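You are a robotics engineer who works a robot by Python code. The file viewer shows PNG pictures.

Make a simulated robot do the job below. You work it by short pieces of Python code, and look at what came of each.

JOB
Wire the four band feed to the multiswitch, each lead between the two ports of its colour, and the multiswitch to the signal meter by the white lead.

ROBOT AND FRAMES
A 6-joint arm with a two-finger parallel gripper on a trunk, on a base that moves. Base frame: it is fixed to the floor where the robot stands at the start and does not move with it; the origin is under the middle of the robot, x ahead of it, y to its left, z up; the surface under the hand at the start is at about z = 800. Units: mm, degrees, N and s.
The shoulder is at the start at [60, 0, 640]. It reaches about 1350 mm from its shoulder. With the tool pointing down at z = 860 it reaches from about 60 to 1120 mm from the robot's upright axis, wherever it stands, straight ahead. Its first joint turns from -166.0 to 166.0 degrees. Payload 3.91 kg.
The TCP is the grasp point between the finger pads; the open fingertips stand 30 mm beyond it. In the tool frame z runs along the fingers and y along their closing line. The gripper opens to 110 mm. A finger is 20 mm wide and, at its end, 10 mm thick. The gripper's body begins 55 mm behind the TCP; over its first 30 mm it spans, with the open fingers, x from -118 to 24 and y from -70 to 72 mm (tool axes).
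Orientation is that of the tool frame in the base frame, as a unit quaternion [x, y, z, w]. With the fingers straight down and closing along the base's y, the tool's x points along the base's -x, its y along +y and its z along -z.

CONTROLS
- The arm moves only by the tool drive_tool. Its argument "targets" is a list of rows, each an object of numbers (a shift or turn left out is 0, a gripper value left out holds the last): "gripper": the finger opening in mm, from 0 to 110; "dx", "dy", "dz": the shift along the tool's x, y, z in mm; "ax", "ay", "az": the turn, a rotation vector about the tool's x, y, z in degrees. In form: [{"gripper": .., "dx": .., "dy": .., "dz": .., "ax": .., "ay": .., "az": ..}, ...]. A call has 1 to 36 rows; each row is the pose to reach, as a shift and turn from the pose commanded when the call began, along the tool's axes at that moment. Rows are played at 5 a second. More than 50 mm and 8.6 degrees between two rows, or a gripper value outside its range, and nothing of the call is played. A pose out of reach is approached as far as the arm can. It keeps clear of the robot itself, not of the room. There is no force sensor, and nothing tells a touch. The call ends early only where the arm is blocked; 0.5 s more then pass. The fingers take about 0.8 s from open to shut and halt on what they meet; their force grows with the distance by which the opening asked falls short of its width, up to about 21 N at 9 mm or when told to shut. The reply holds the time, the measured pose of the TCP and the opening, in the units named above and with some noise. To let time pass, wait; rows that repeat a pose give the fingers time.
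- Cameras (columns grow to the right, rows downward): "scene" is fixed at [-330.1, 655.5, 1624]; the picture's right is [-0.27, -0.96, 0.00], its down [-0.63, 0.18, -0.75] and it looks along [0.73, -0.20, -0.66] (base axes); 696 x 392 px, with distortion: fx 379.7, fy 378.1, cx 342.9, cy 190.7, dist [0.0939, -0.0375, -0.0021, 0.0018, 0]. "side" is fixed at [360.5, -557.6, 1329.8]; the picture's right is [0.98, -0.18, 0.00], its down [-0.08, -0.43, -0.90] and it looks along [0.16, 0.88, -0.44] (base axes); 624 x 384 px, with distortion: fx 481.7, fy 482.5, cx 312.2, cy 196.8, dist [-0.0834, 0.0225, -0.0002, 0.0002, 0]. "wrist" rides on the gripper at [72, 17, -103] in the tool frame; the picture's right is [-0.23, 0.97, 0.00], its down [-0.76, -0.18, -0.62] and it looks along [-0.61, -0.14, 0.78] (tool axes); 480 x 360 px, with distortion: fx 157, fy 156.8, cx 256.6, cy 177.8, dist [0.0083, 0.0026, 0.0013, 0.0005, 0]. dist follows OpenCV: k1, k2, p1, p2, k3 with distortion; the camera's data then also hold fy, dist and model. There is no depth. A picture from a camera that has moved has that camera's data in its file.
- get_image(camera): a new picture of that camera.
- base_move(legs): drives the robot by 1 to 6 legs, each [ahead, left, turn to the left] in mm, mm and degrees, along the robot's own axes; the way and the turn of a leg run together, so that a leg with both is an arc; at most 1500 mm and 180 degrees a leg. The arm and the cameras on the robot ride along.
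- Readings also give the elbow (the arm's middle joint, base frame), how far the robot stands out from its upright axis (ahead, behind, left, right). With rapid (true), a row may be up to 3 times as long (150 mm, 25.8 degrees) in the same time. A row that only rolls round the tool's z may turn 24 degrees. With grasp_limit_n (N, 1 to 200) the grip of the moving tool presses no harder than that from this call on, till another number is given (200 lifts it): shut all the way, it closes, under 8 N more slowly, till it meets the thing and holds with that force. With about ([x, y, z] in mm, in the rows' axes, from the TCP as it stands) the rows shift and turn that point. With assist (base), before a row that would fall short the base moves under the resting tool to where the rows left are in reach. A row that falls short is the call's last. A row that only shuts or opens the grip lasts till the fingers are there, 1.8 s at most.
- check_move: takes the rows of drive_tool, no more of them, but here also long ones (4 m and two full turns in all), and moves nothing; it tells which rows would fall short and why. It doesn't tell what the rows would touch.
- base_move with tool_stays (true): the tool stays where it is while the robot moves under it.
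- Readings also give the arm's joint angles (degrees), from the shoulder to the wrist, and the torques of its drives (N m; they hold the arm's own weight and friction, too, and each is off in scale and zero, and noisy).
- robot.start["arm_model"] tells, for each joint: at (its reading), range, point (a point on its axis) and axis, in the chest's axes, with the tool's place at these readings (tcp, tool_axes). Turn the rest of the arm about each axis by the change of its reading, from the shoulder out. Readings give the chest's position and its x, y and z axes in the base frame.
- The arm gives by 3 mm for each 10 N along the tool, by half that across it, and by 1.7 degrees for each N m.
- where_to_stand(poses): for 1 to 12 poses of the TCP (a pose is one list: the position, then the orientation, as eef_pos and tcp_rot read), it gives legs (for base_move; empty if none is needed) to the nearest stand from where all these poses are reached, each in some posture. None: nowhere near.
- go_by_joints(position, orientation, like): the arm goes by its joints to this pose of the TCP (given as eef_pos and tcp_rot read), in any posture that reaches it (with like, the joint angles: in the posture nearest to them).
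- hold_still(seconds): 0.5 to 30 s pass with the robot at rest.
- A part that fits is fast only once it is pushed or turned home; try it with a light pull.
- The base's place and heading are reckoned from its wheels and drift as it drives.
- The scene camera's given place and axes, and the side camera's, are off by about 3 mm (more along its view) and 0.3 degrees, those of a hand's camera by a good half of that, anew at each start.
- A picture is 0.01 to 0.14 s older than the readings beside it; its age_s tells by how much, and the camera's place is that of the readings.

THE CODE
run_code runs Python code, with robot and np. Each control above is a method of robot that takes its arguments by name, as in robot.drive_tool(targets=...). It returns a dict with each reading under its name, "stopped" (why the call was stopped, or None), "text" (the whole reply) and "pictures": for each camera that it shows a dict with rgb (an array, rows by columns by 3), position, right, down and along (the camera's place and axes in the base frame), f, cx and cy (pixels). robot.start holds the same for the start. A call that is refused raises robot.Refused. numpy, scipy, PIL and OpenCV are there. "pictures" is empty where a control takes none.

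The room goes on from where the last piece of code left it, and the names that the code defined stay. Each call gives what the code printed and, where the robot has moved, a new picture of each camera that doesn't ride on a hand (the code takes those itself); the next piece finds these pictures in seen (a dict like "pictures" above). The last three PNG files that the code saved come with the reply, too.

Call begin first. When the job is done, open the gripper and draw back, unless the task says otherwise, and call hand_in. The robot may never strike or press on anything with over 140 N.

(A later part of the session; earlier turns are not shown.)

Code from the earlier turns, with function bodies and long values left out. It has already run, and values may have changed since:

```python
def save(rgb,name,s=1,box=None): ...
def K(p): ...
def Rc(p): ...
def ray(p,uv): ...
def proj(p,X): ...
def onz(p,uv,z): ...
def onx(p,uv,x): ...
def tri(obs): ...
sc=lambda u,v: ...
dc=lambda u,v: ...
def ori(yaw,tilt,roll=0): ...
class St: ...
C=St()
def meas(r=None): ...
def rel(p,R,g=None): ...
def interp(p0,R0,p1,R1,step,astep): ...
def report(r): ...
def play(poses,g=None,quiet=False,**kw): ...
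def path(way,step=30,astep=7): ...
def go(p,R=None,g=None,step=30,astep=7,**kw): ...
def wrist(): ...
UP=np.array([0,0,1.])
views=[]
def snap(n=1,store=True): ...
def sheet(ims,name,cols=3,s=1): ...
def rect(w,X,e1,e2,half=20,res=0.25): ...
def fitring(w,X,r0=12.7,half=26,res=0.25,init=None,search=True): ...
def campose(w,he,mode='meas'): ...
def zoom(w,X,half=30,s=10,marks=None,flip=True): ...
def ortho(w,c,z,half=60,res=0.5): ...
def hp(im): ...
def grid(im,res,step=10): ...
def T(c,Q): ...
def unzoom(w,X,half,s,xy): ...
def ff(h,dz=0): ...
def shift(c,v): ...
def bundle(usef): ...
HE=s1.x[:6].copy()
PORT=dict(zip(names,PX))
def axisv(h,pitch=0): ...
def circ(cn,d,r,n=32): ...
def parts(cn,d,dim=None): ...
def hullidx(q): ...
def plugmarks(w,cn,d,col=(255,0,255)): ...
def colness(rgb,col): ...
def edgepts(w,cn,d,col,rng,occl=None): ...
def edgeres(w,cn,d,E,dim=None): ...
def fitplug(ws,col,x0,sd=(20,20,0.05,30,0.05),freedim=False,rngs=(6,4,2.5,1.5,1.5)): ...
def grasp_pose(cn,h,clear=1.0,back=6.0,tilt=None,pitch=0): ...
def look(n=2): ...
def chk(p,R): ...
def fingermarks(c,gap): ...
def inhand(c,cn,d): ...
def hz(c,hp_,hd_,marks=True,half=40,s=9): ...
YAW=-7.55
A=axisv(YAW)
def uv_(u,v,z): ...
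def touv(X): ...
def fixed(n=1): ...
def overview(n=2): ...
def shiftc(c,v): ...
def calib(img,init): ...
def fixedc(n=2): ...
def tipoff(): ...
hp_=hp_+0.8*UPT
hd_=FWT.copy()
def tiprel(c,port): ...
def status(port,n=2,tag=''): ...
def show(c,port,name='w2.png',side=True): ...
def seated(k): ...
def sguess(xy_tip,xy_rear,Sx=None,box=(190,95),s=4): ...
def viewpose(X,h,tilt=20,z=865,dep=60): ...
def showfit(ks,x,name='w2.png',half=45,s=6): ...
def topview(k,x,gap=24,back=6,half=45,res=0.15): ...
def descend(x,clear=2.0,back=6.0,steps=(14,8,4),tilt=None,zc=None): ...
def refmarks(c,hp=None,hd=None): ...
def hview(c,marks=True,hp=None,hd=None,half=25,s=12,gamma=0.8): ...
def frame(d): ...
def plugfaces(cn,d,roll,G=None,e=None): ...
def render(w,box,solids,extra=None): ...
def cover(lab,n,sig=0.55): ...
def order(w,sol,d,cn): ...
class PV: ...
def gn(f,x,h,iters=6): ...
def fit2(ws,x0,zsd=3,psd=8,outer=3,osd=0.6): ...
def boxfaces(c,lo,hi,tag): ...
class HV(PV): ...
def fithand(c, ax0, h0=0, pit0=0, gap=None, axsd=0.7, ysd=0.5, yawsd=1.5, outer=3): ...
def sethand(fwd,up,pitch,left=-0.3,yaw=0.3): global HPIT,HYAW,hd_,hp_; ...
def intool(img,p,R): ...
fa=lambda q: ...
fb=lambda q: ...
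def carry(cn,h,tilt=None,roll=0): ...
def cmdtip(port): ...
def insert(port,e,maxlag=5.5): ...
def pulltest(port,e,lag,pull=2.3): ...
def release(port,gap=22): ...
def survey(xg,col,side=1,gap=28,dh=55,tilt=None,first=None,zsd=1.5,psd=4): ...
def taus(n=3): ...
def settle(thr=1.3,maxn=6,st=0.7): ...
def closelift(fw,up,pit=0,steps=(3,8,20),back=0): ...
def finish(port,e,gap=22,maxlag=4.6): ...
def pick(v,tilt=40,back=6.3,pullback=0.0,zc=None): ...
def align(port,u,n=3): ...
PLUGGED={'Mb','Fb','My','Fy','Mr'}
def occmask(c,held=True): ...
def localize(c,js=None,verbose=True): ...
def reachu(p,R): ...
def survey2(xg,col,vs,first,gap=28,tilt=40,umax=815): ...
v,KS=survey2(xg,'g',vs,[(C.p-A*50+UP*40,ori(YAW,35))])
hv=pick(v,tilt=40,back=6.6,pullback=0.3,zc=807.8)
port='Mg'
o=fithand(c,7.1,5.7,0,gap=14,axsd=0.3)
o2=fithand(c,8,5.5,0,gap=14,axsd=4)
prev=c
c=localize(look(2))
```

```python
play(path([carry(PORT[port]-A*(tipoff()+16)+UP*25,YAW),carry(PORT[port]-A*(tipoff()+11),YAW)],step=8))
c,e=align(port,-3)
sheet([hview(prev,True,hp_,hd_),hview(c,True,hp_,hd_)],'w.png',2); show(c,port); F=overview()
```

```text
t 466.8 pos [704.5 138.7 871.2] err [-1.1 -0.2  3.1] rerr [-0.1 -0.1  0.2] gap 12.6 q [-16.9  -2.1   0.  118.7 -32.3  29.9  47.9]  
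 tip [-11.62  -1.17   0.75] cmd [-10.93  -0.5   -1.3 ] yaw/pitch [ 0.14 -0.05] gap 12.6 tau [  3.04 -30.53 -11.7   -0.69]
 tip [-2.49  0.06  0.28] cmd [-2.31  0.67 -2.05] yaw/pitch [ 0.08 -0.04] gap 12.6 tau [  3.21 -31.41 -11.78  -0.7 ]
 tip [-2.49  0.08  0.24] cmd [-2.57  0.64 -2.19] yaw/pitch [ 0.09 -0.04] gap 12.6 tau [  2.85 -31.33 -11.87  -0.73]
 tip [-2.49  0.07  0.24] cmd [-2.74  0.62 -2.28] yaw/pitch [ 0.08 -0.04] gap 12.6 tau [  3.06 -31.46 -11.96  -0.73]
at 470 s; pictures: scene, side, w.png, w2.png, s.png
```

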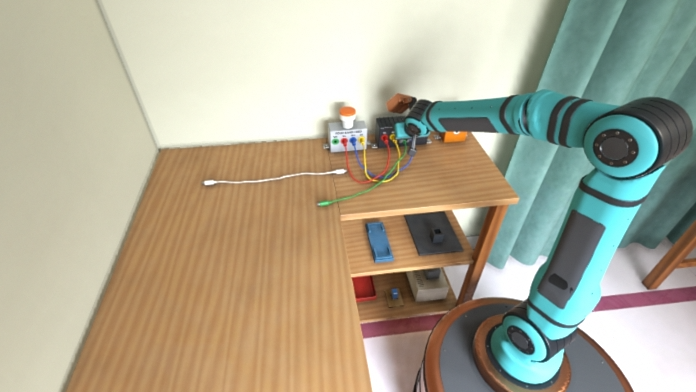

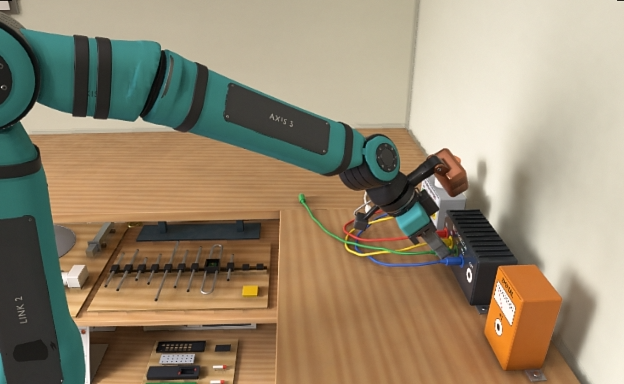

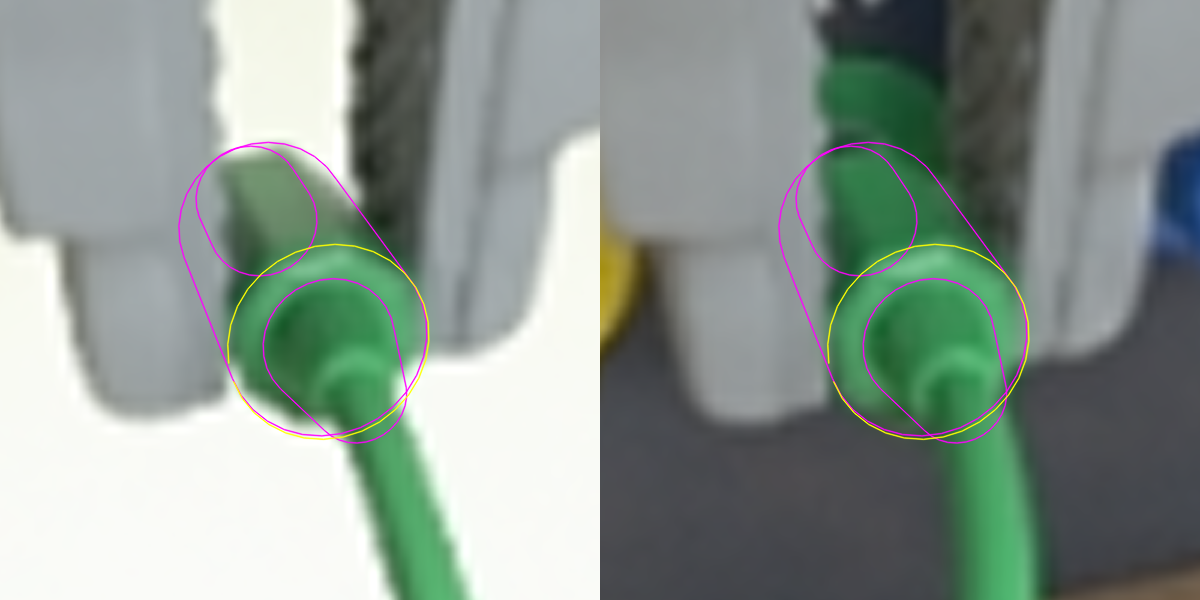

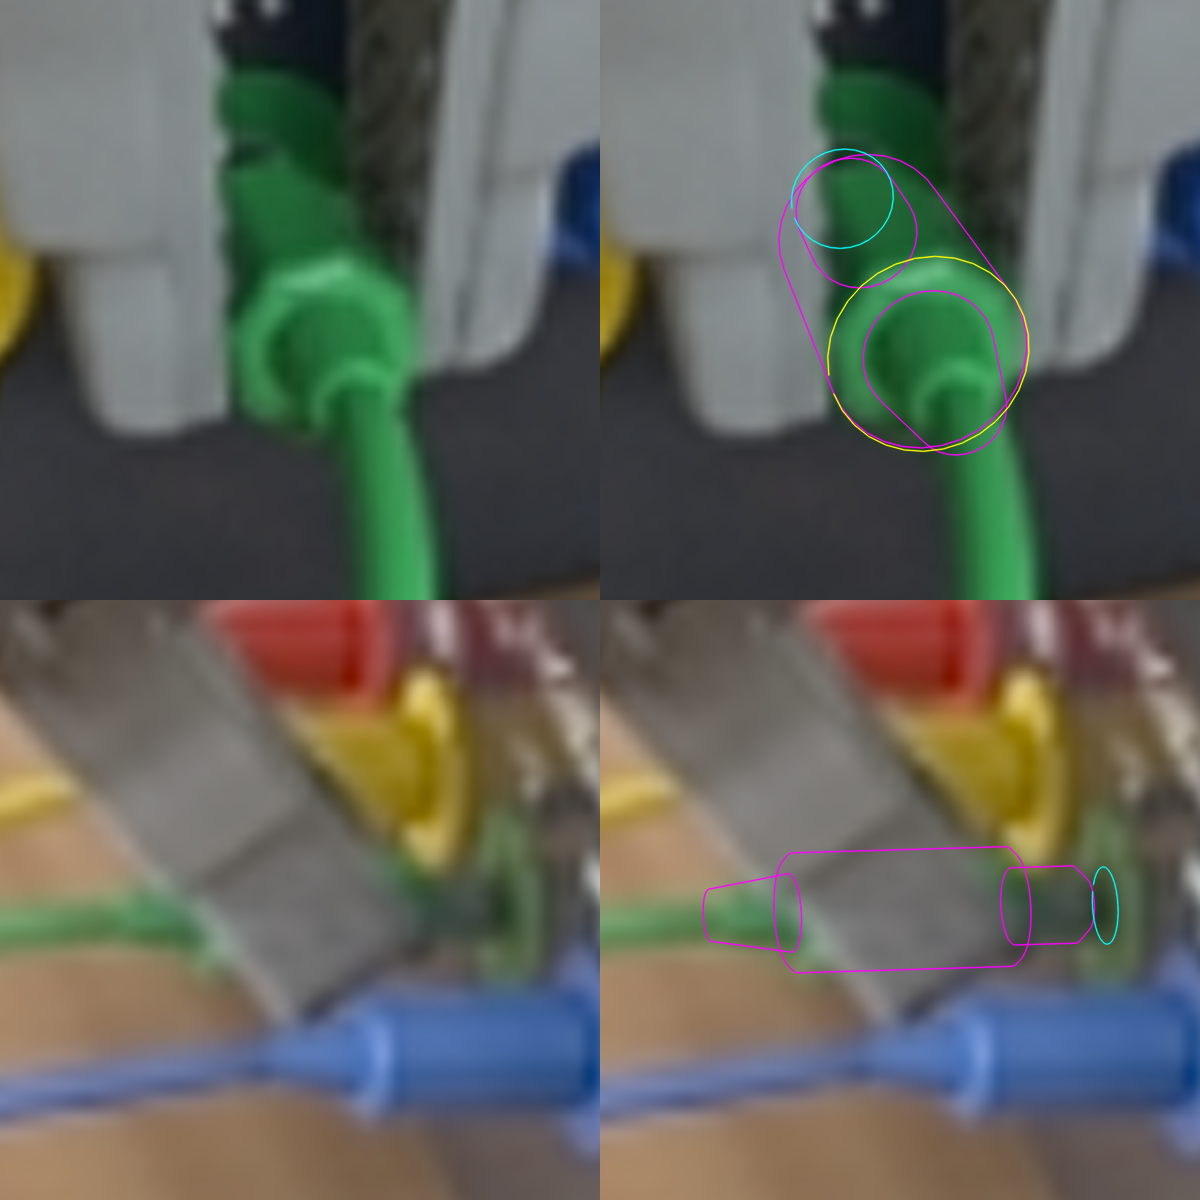

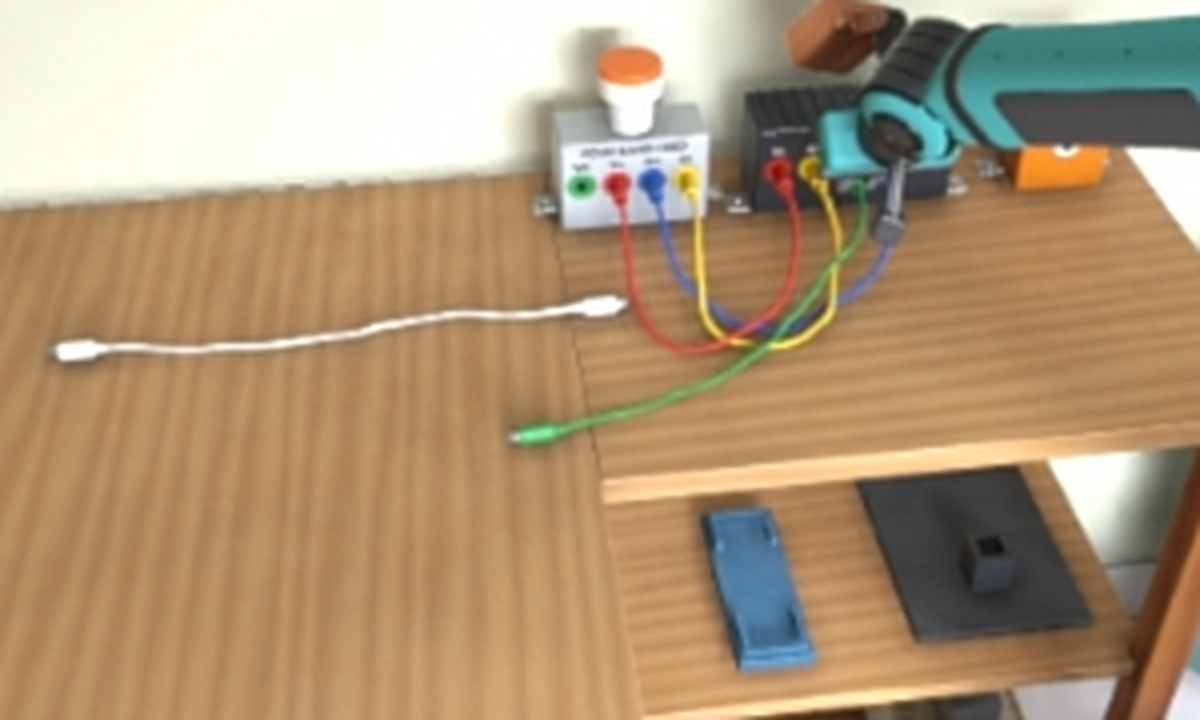

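```python
ok=finish(port,e,gap=20)
if ok: PLUGGED.add(port)
```

```text
tip [-0.4   0.05  0.36] cmd [ 0.26  0.62 -2.28] yaw/pitch [ 0.27 -0.01] gap 12.6 tau [  4.41 -31.06 -11.28  -0.52]
 tip [1.4  0.25 0.4 ] cmd [ 3.26  0.62 -2.28] yaw/pitch [ 0.06 -0.28] gap 12.6 tau [  3.83 -31.62 -13.85  -1.41]
 tip [3.47 0.23 0.35] cmd [ 6.26  0.62 -2.28] yaw/pitch [ 0.09 -0.43] gap 12.6 tau [  4.14 -28.93 -14.42  -1.77]
 tip [6.49 0.16 0.3 ] cmd [ 9.26  0.62 -2.28] yaw/pitch [ 0.32 -0.37] gap 12.6 tau [  6.6  -29.91 -13.38  -1.16]
 tip [8.16 0.14 0.37] cmd [11.26  0.62 -2.28] yaw/pitch [ 0.33 -0.34] gap 12.6 tau [  6.88 -28.93 -13.54  -1.2 ]
 tip [8.17 0.11 0.3 ] cmd [13.26  0.62 -2.28] yaw/pitch [ 0.18 -0.73] gap 12.6 tau [  6.82 -26.95 -15.91  -2.23]
depth 8.17 lag 5.34
neutral tip [8.21 0.14 0.35] cmd [ 7.92  0.62 -2.28] yaw/pitch [ 0.2  -0.08] gap 12.6 tau [  3.88 -31.99 -10.61  -0.39]
pull    tip [8.18 0.15 0.37] cmd [ 5.62  0.62 -2.28] yaw/pitch [0.19 0.39] gap 12.6 tau [  1.85 -33.9   -8.66   0.25]
press   tip [8.17 0.15 0.31] cmd [10.92  0.62 -2.28] yaw/pitch [ 0.14 -0.31] gap 12.6 tau [  4.24 -28.53 -13.59  -1.47]
rest    tip [8.17 0.12 0.33] cmd [ 8.42  0.62 -2.28] yaw/pitch [ 0.22 -0.21] gap 12.6 tau [  4.59 -31.19 -11.61  -0.76]
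moved under pull 0.03
loc {'Fg': 9, 'Fr': 25, 'Fb': 28, 'Fy': 40, 'Mr': 42, 'My': 34, 'Mg': 44, 'Mb': 19, 'Mw': 60, 'Sw': 60} [ 0.5  -1.1   0.36 -0.07 -0.02  0.  ] rms 0.28 tcp-cmd [-1.29  0.52  2.32]
at 485 s; pictures: scene, side, w2.png, s.png
```

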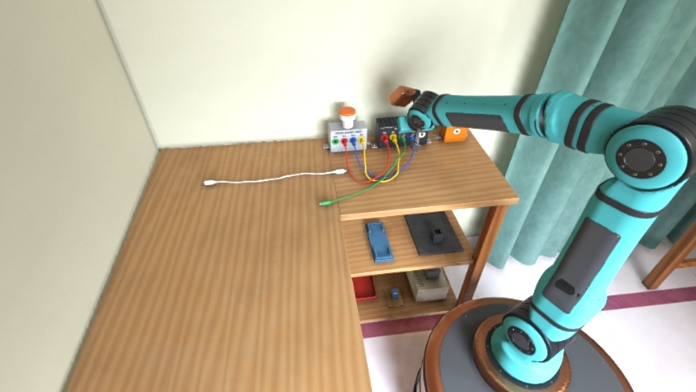

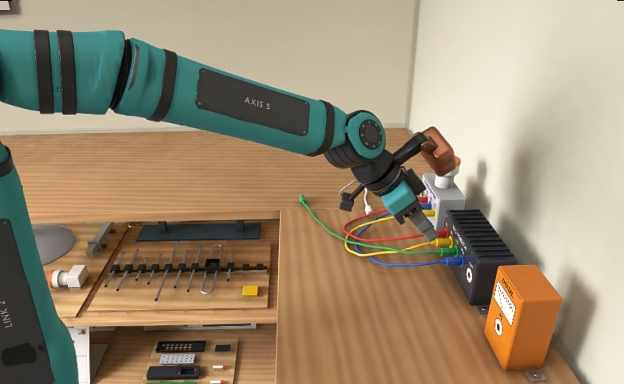

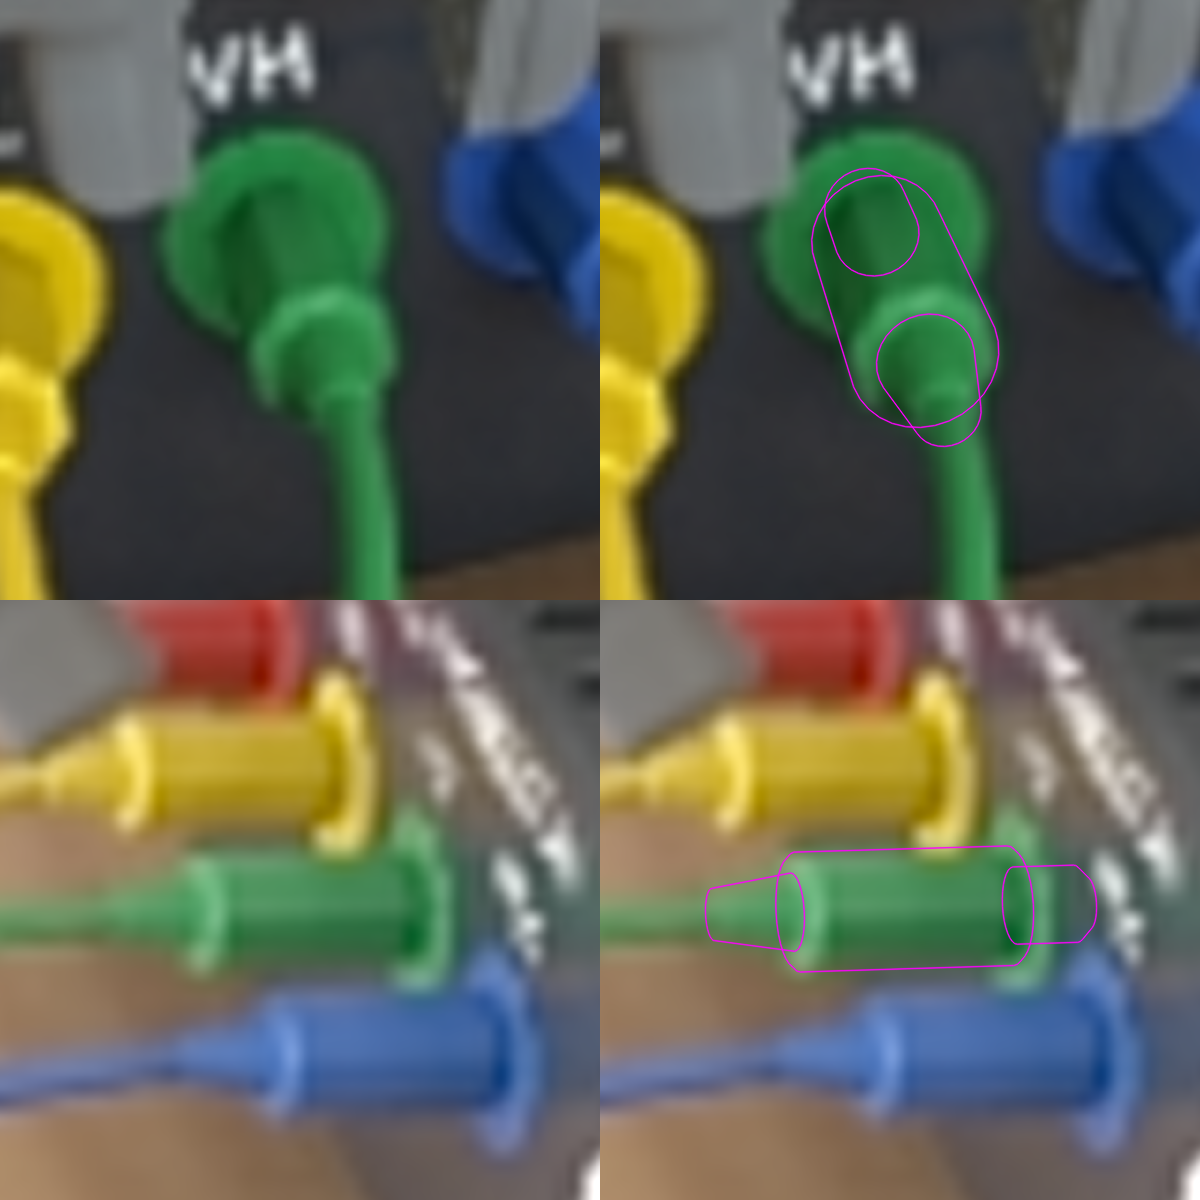

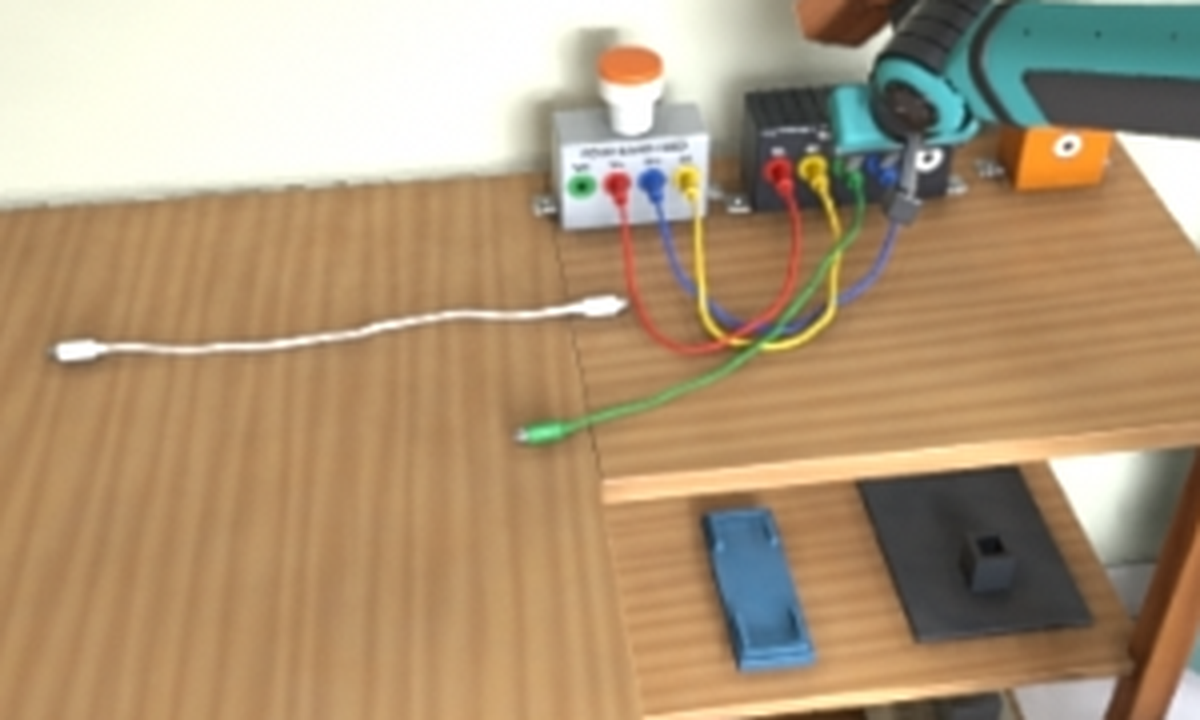

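```python
xg=sguess((515,437),(565,429)); print(xg,touv(xg[:3]))
v,KS=survey(xg,'g',side=-1,first=[(C.p-A*70+UP*50,ori(YAW,30))],tilt=41)
```

```text
[523.4 475.1 807.2  87.8   0. ] [456.5 539.7 807.2]
t 488.7 pos [547.7 468.7 873.7] err [-0.7 -1.   1.7] rerr [-0.1  0.  -0.2] gap 27.8 q [-45.2   3.4   0.  108.3  -5.9  48.9  15.8]  
plug [525.07 475.79 805.65  89.52   1.34  28.2    7.35] n [83, 70] rms 0.31
t 493.6 pos [525.3 459.4 860.8] err [ 0.4 -0.7  3.2] rerr [0.2 0.  0.1] gap 27.8 q [-35.1   1.1   0.  116.7  47.6  46.3 -83.8]  
fit2 [525.25 476.67 806.79  89.32  -0.32  -0.04] sd [0.36 0.44 0.43 0.21 0.38 0.72] offs [ 0.07 -1.   -0.76 -0.13  0.27 -0.12  0.07  0.73  1.05] cost 201.0
at 494 s; pictures: scene, side, w2.png, w.png
```

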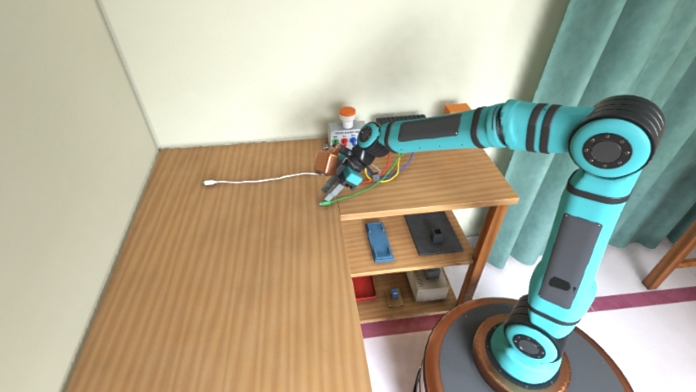

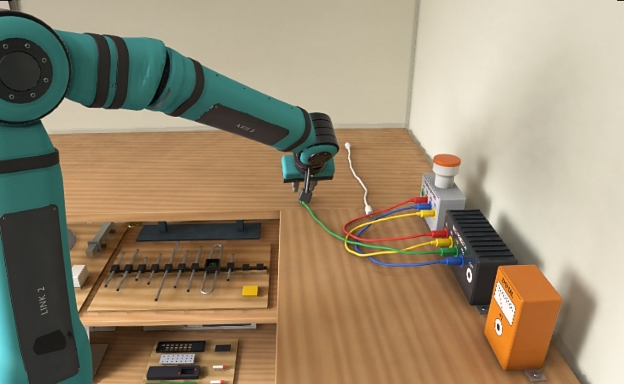

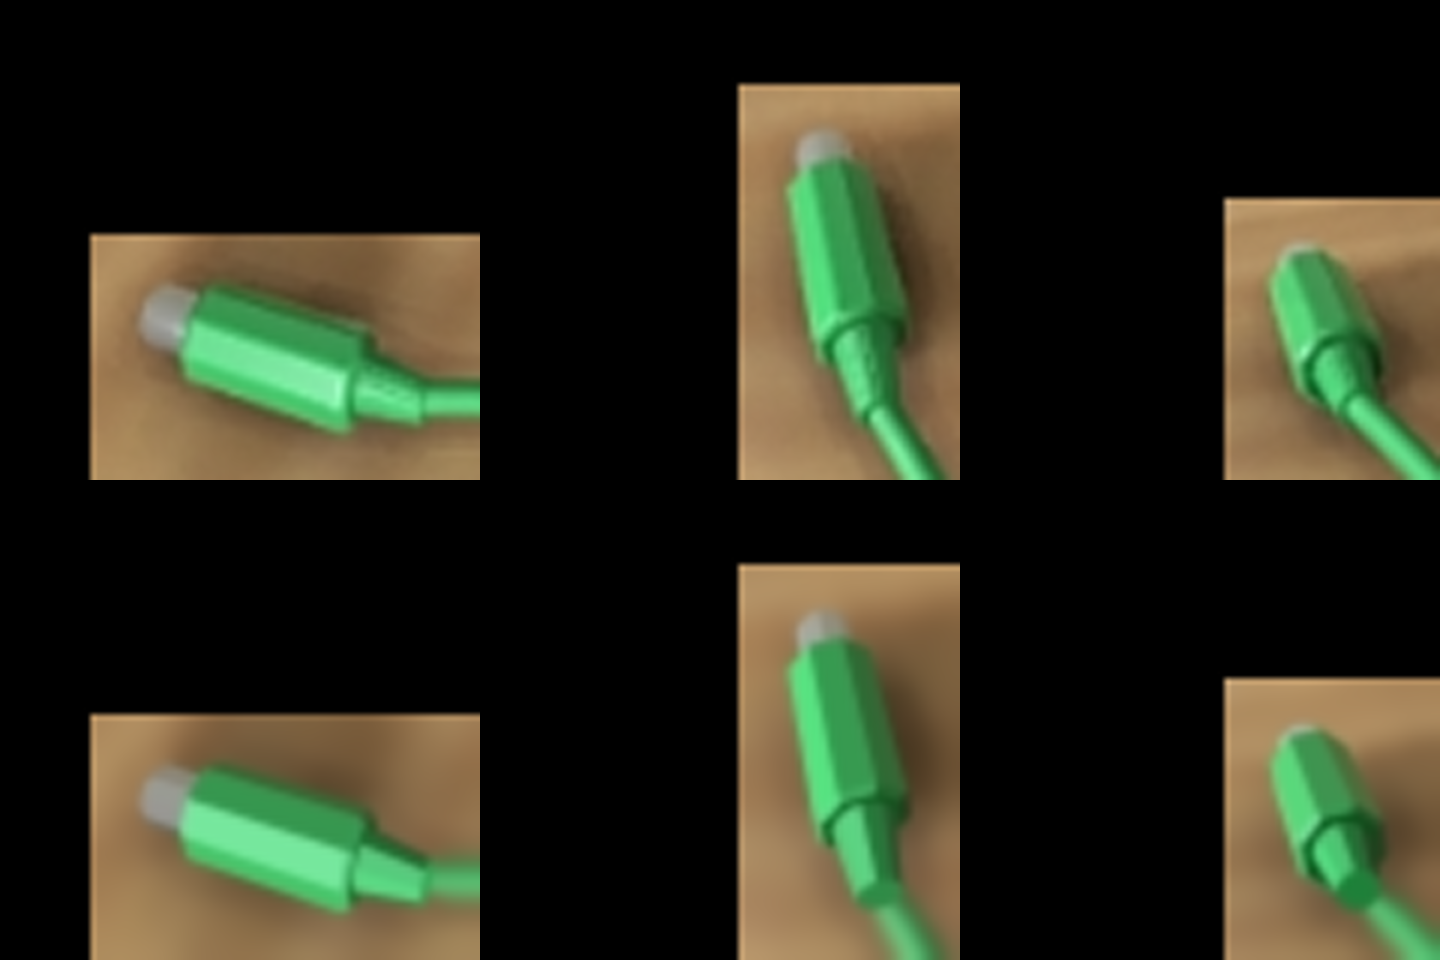

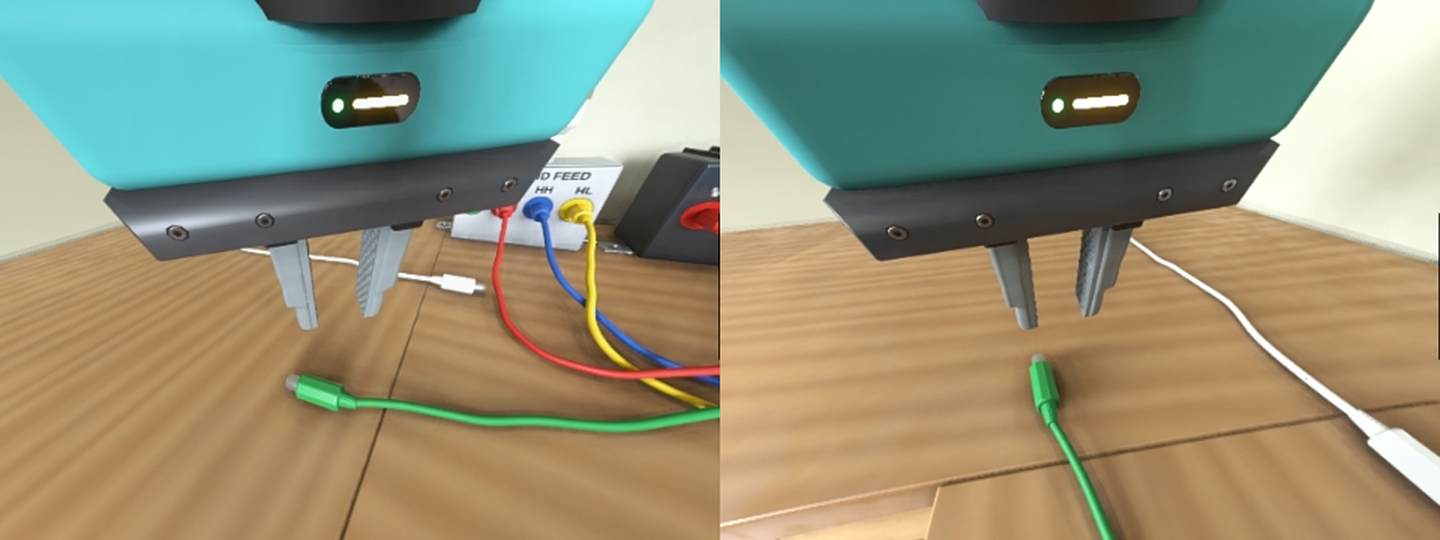

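```python
hv=pick(v,tilt=41,back=6.3,pullback=0.4); print(hv)
```

```text
12 cam [ 0.2 -1.1  3.3] tcp [-0.4 -0.5  2.8] tau [  2.9 -34.3 -11.1  -0.2]
5 cam [-0.4 -1.1  2.5] tcp [ 0.2 -0.8  3.3] tau [  2.9 -34.5 -11.2  -0.1]
0 cam [-1.3  0.2  2.2] tcp [ 1.5 -1.2  2.5] tau [  3.1 -34.6 -10.9  -0.2]
corner [525.  470.4 804.2] inhand [ 3.3 -0.2 28.1]
  down 0 [-0. -0.]
  down 1 [-0.3  0.1]
  down 2 [-0.1  0. ]
  down 3 [4.4 1.8]
hand fwd,left,up,yaw,pitch,roll [ 6.22 -0.17  4.91 -0.32 -2.28  3.94] sd [0.29 0.13 0.16 0.48 0.47 2.66] tip up 3.98 cost 42.0
touch True fwd 6.14
t 507.4 pos [524.3 461.4 829.8] err [-0.7 -0.1  4.8] rerr [ 0.2 -0.  -0. ] gap 12.8 q [-35.2   2.5   0.  118.8  50.4  43.8 -87.2]  
hand fwd,left,up,yaw,pitch,roll [ 6.19 -0.31  5.57  0.5  -1.95 -1.21] sd [0.29 0.16 0.18 0.63 0.58 2.58] tip up 4.77 cost 44.0
gap 12.8
hand fwd,left,up,yaw,pitch,roll [ 6.11 -0.3   5.6   0.49 -1.95 -1.18] sd [0.29 0.15 0.17 0.6  0.58 2.42] tip up 4.8 cost 48.0
gap 12.8
hand fwd,left,up,yaw,pitch,roll [ 6.09 -0.27  5.62  0.46 -1.41  0.72] sd [0.29 0.15 0.17 0.58 0.52 2.38] tip up 5.05 cost 45.0
gap 12.8
hand fwd,left,up,yaw,pitch,roll [ 6.09 -0.21  5.62  0.9  -1.33 -0.57] sd [0.28 0.13 0.16 0.5  0.5  1.92] tip up 5.08 cost 51.0
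[ 6.1 -0.3  5.6  0.6 -1.6 -0.3]
at 514 s; pictures: scene, side, w2.png
```

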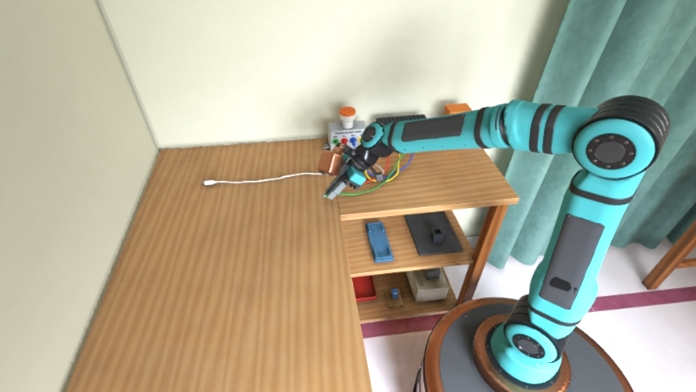

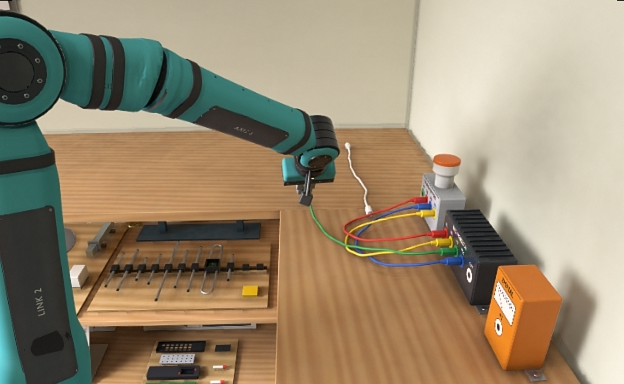

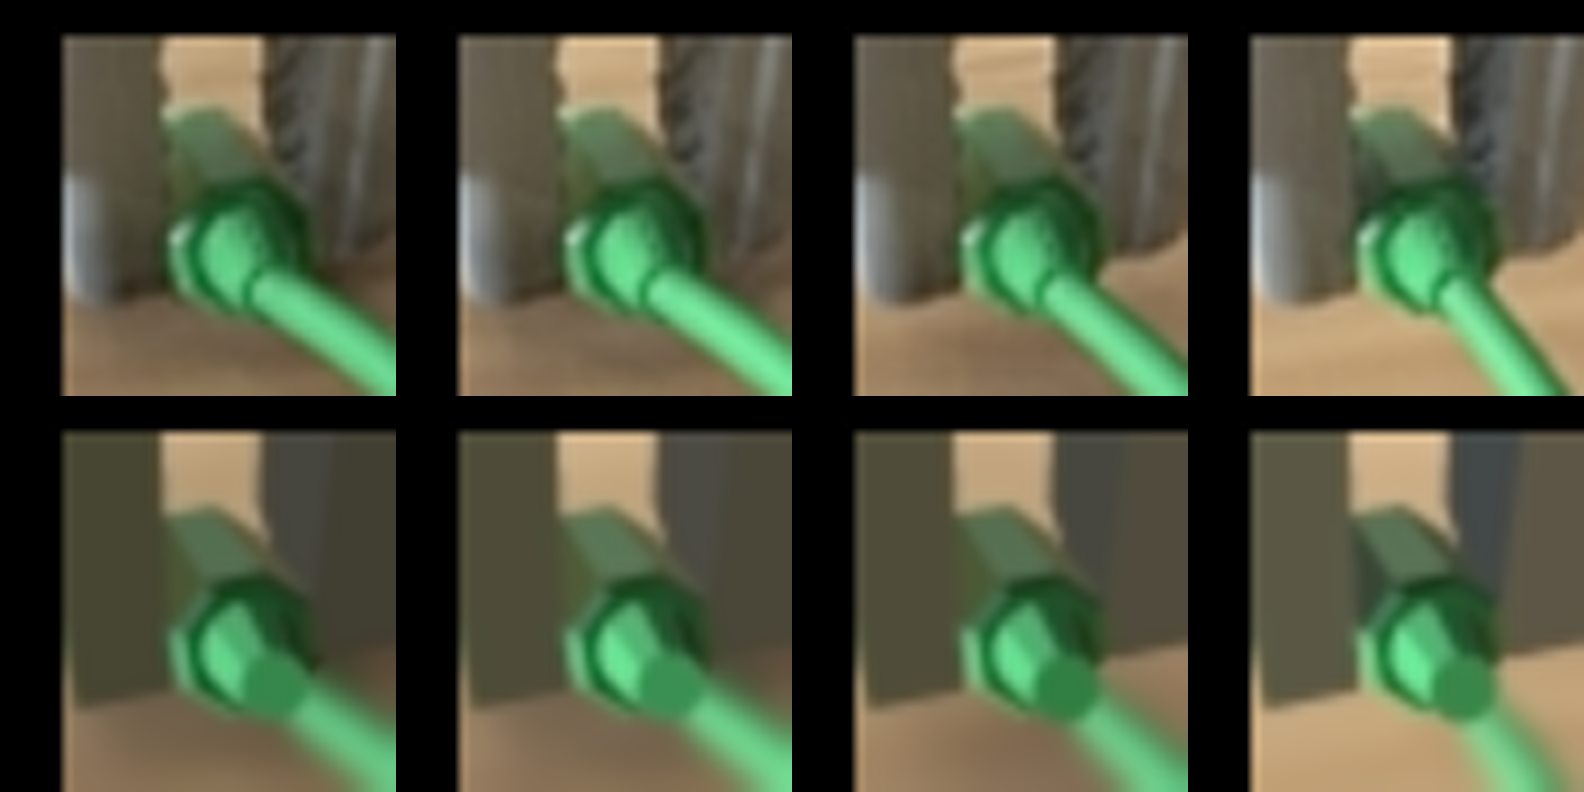

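```python
sethand(6.3,5.8,-1.2,left=-0.45,yaw=0.1)
port='Fg'
play(path([carry(uv_(490,515,890),YAW+90),carry(uv_(560,490,930),YAW+60),carry(uv_(620,465,935),YAW+25),carry(uv_(655,460,915),YAW)],step=12,astep=4))
c=look(3); o1=fithand(c,6.3,5.6,-1,gap=14,axsd=2); prev=c
go(*carry(uv_(668,475,878),YAW),step=10); c=look(3); o2=fithand(c,6.3,5.6,-1,gap=14,axsd=2)
sheet(o1[3]+o2[3],'w2.png',4); save(c['rgb'][::-1,::-1],'w.png',2); F=overview()
```

```text
t 520.4 pos [694.6 372.3 935.8] err [0.6 0.3 1.7] rerr [-0.   0.   0.2] gap 12.8 q [-38.    4.9   0.  103.9 -40.1  46.9  67.2]  
hand fwd,left,up,yaw,pitch,roll [ 7.23 -0.48  4.55  0.6  -1.35  0.3 ] sd [0.87 0.17 0.3  0.62 0.71 1.66] tip up 3.99 cost 60.0
t 522.3 pos [709.4 385.9 900.1] err [0.6 0.7 3. ] rerr [0.  0.  0.1] gap 12.8 q [-38.1   7.8   0.  104.5 -42.3  44.4  70.5]  
hand fwd,left,up,yaw,pitch,roll [ 5.97  0.02  5.56  1.07 -0.28  2.21] sd [0.78 0.15 0.27 0.54 0.49 1.8 ] tip up 5.44 cost 58.0
at 523 s; pictures: scene, side, w2.png, w.png, s.png
```

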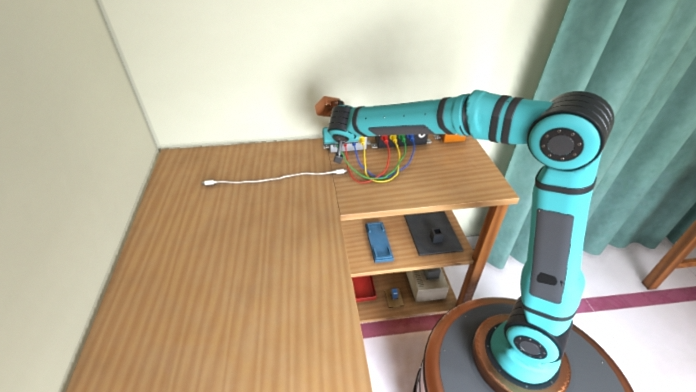

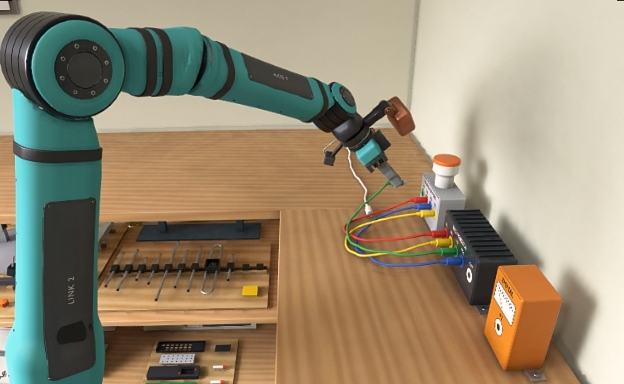

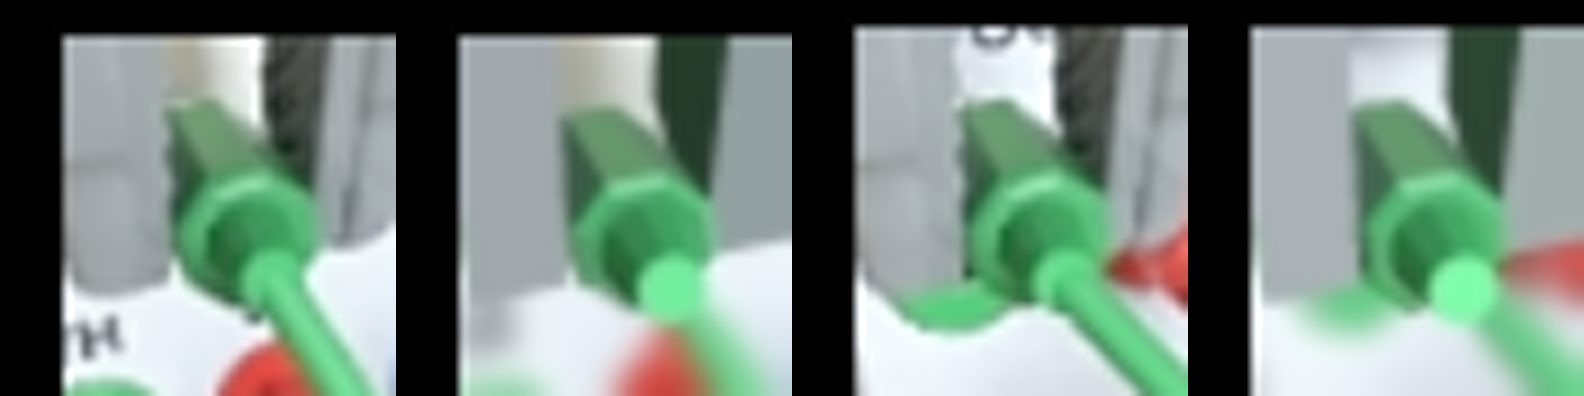

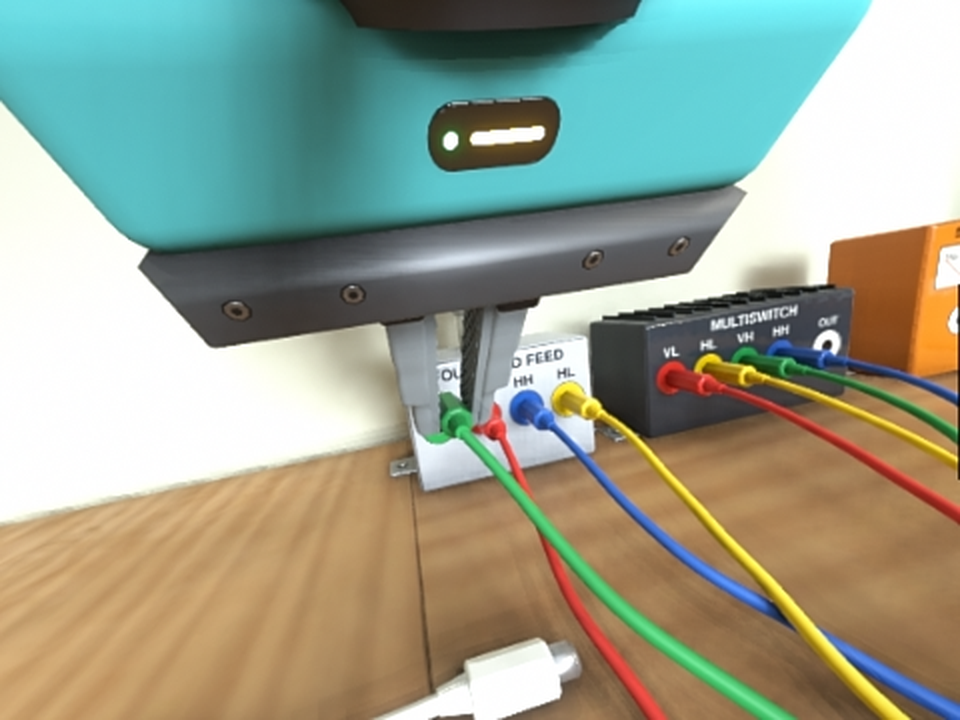

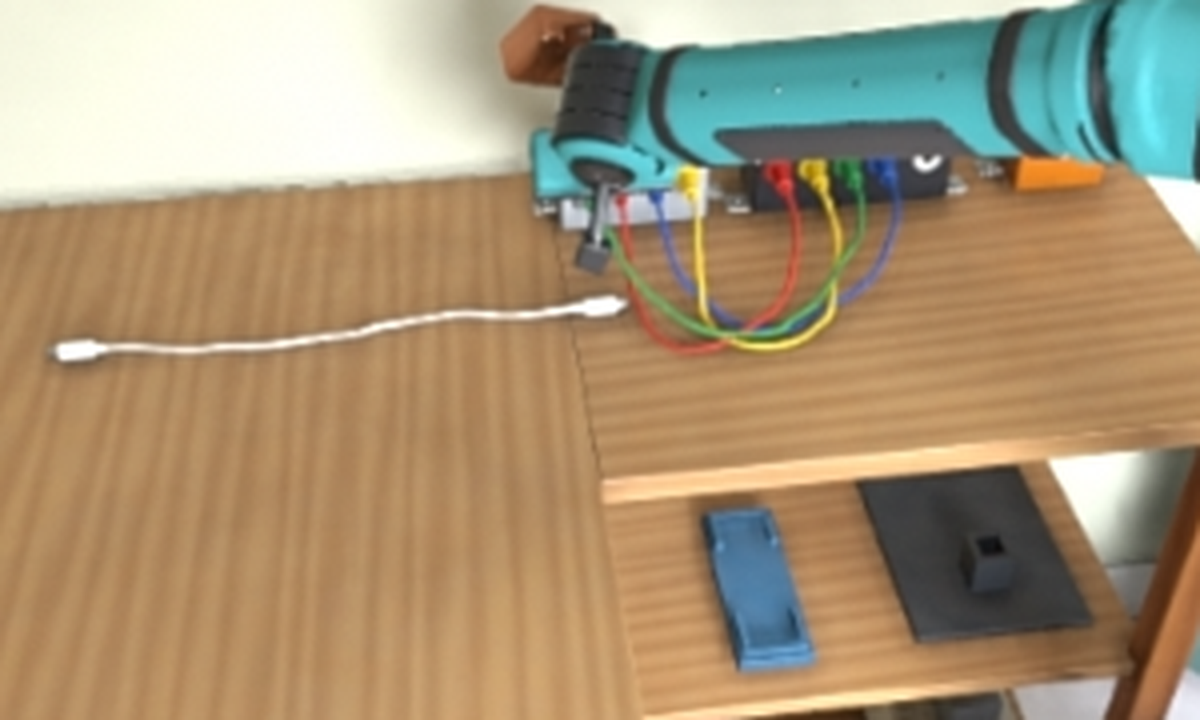

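```python
sethand(6.7,5.5,-1.0,left=-0.45,yaw=0.2)
play(path([carry(PORT[port]-A*(tipoff()+18)+UP*18,YAW),carry(PORT[port]-A*(tipoff()+11),YAW)],step=8))
c,e=align(port,-3)
show(c,port)
```

```text
t 524.7 pos [737.5 383.1 872.1] err [-0.7  1.   4.1] rerr [-0.1 -0.3 -0.1] gap 12.8 q [-36.5  10.7   0.  103.9 -43.6  42.2  71.5]  
 tip [-11.31  -1.16   1.18] cmd [-10.93  -0.5   -1.3 ] yaw/pitch [-0.3   0.21] gap 12.8 tau [  3.   -47.85 -12.12  -0.45]
 tip [-3.51 -0.22 -0.18] cmd [-2.63  0.66 -2.48] yaw/pitch [-0.27  0.14] gap 12.8 tau [  2.74 -48.04 -11.53  -0.42]
 tip [-3.49 -0.25 -0.23] cmd [-2.37  0.77 -2.39] yaw/pitch [-0.28  0.14] gap 12.8 tau [  2.93 -48.47 -11.86  -0.39]
 tip [-2.9  -0.36  0.04] cmd [-2.21  0.86 -2.31] yaw/pitch [-0.24  0.22] gap 12.8 tau [  2.73 -48.41 -11.86  -0.4 ]
at 528 s; pictures: scene, side, w2.png
```

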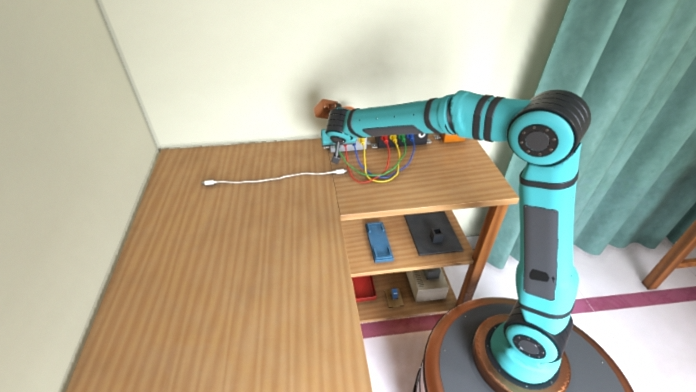

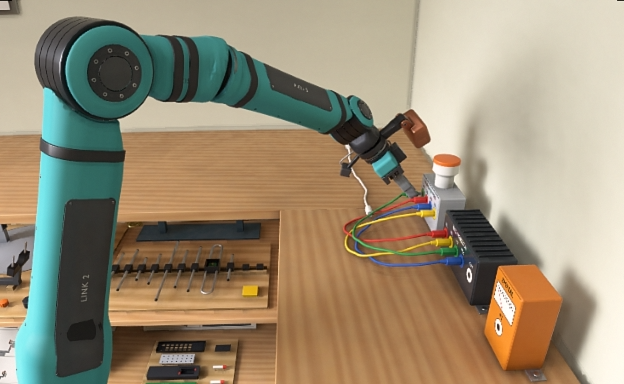

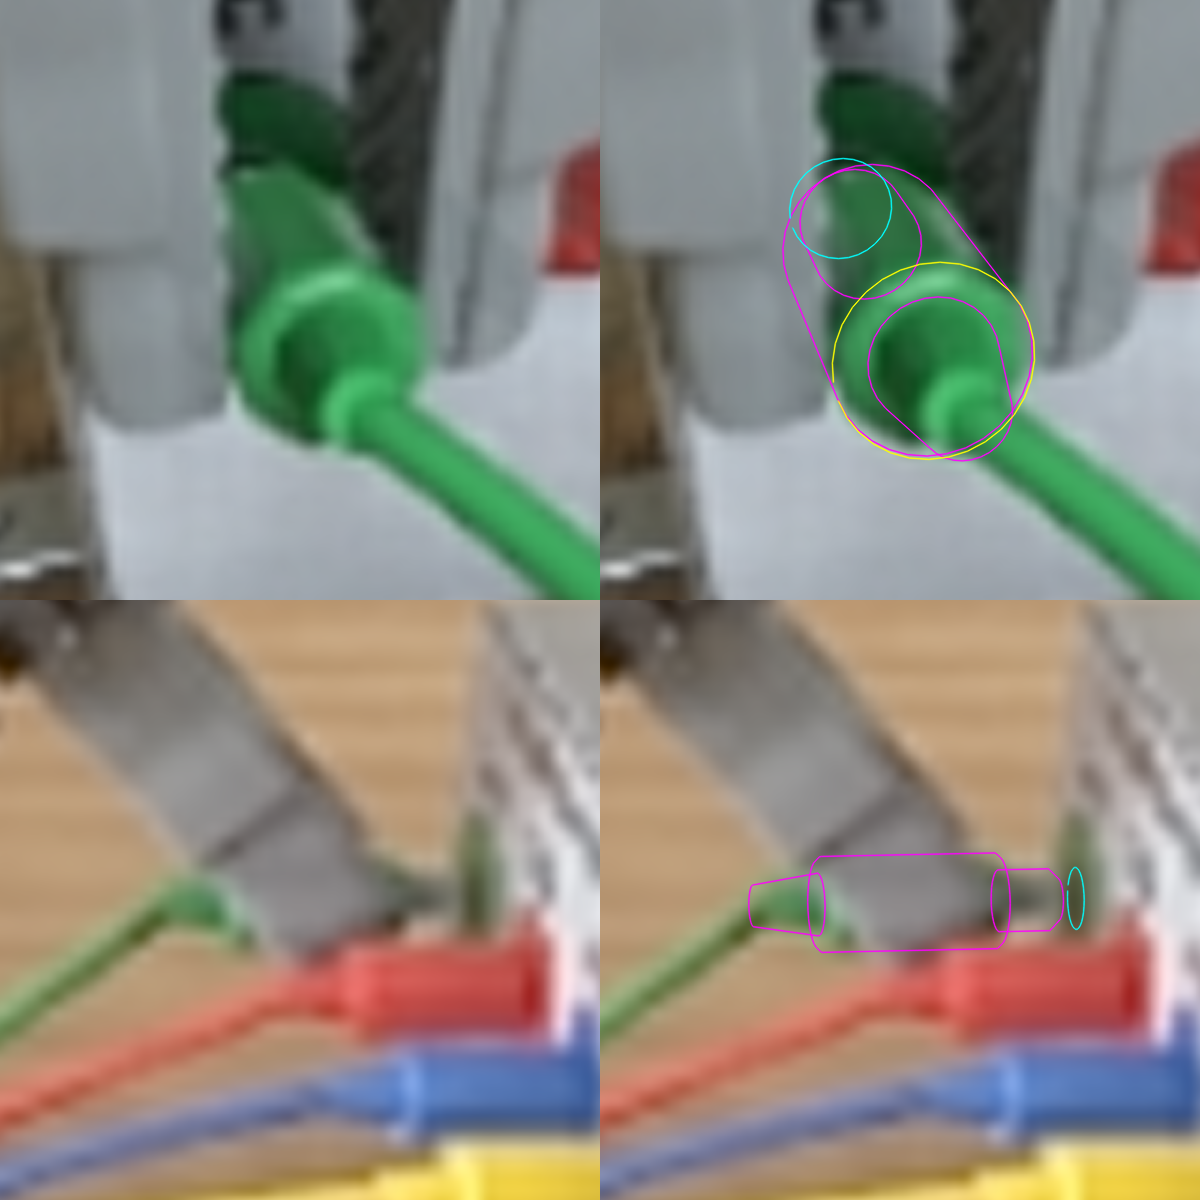

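```python
ok=finish(port,e,gap=21)
if ok: PLUGGED.add(port)
```

```text
tip [-0.02 -0.84  0.51] cmd [ 0.79  0.86 -2.31] yaw/pitch [-0.29  0.12] gap 12.8 tau [  2.97 -48.36 -12.01  -0.42]
 tip [ 2.88 -0.67 -0.3 ] cmd [ 3.79  0.86 -2.31] yaw/pitch [-0.43  0.12] gap 12.8 tau [  4.02 -47.4  -12.83  -0.86]
 tip [ 3.65 -0.28  0.14] cmd [ 6.79  0.86 -2.31] yaw/pitch [-0.38 -0.22] gap 12.8 tau [  4.89 -47.12 -14.03  -1.26]
 tip [ 6.59 -0.21 -0.08] cmd [ 9.79  0.86 -2.31] yaw/pitch [-0.33 -0.31] gap 12.8 tau [  5.65 -47.8  -13.83  -1.3 ]
 tip [ 8.55 -0.34 -0.24] cmd [11.79  0.86 -2.31] yaw/pitch [-0.36 -0.25] gap 12.8 tau [  5.27 -47.25 -14.38  -1.39]
 tip [ 9.32 -0.35 -0.17] cmd [13.79  0.86 -2.31] yaw/pitch [-0.41 -0.44] gap 12.8 tau [  6.2  -46.41 -15.51  -1.87]
 tip [ 9.5  -0.02 -0.06] cmd [15.79  0.86 -2.31] yaw/pitch [-0.12 -1.04] gap 12.8 tau [  9.99 -47.95 -18.82  -2.64]
depth 9.5 lag 5.6
neutral tip [ 9.9  -0.32 -0.12] cmd [10.19  0.86 -2.31] yaw/pitch [ 0.01 -0.12] gap 12.8 tau [  4.   -49.29 -12.82  -0.64]
pull    tip [ 9.12  0.09 -0.14] cmd [ 7.89  0.86 -2.31] yaw/pitch [0.13 0.12] gap 12.8 tau [  1.34 -51.26 -11.5   -0.37]
press   tip [ 9.5  -0.06 -0.07] cmd [13.19  0.86 -2.31] yaw/pitch [-0.12 -0.38] gap 12.8 tau [  5.89 -48.18 -15.85  -1.91]
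rest    tip [ 9.62 -0.2  -0.26] cmd [10.69  0.86 -2.31] yaw/pitch [ 0.03 -0.11] gap 12.8 tau [  3.79 -48.06 -12.    -0.68]
moved under pull 0.77
LOOSE
at 541 s; pictures: scene, side, w2.png
```

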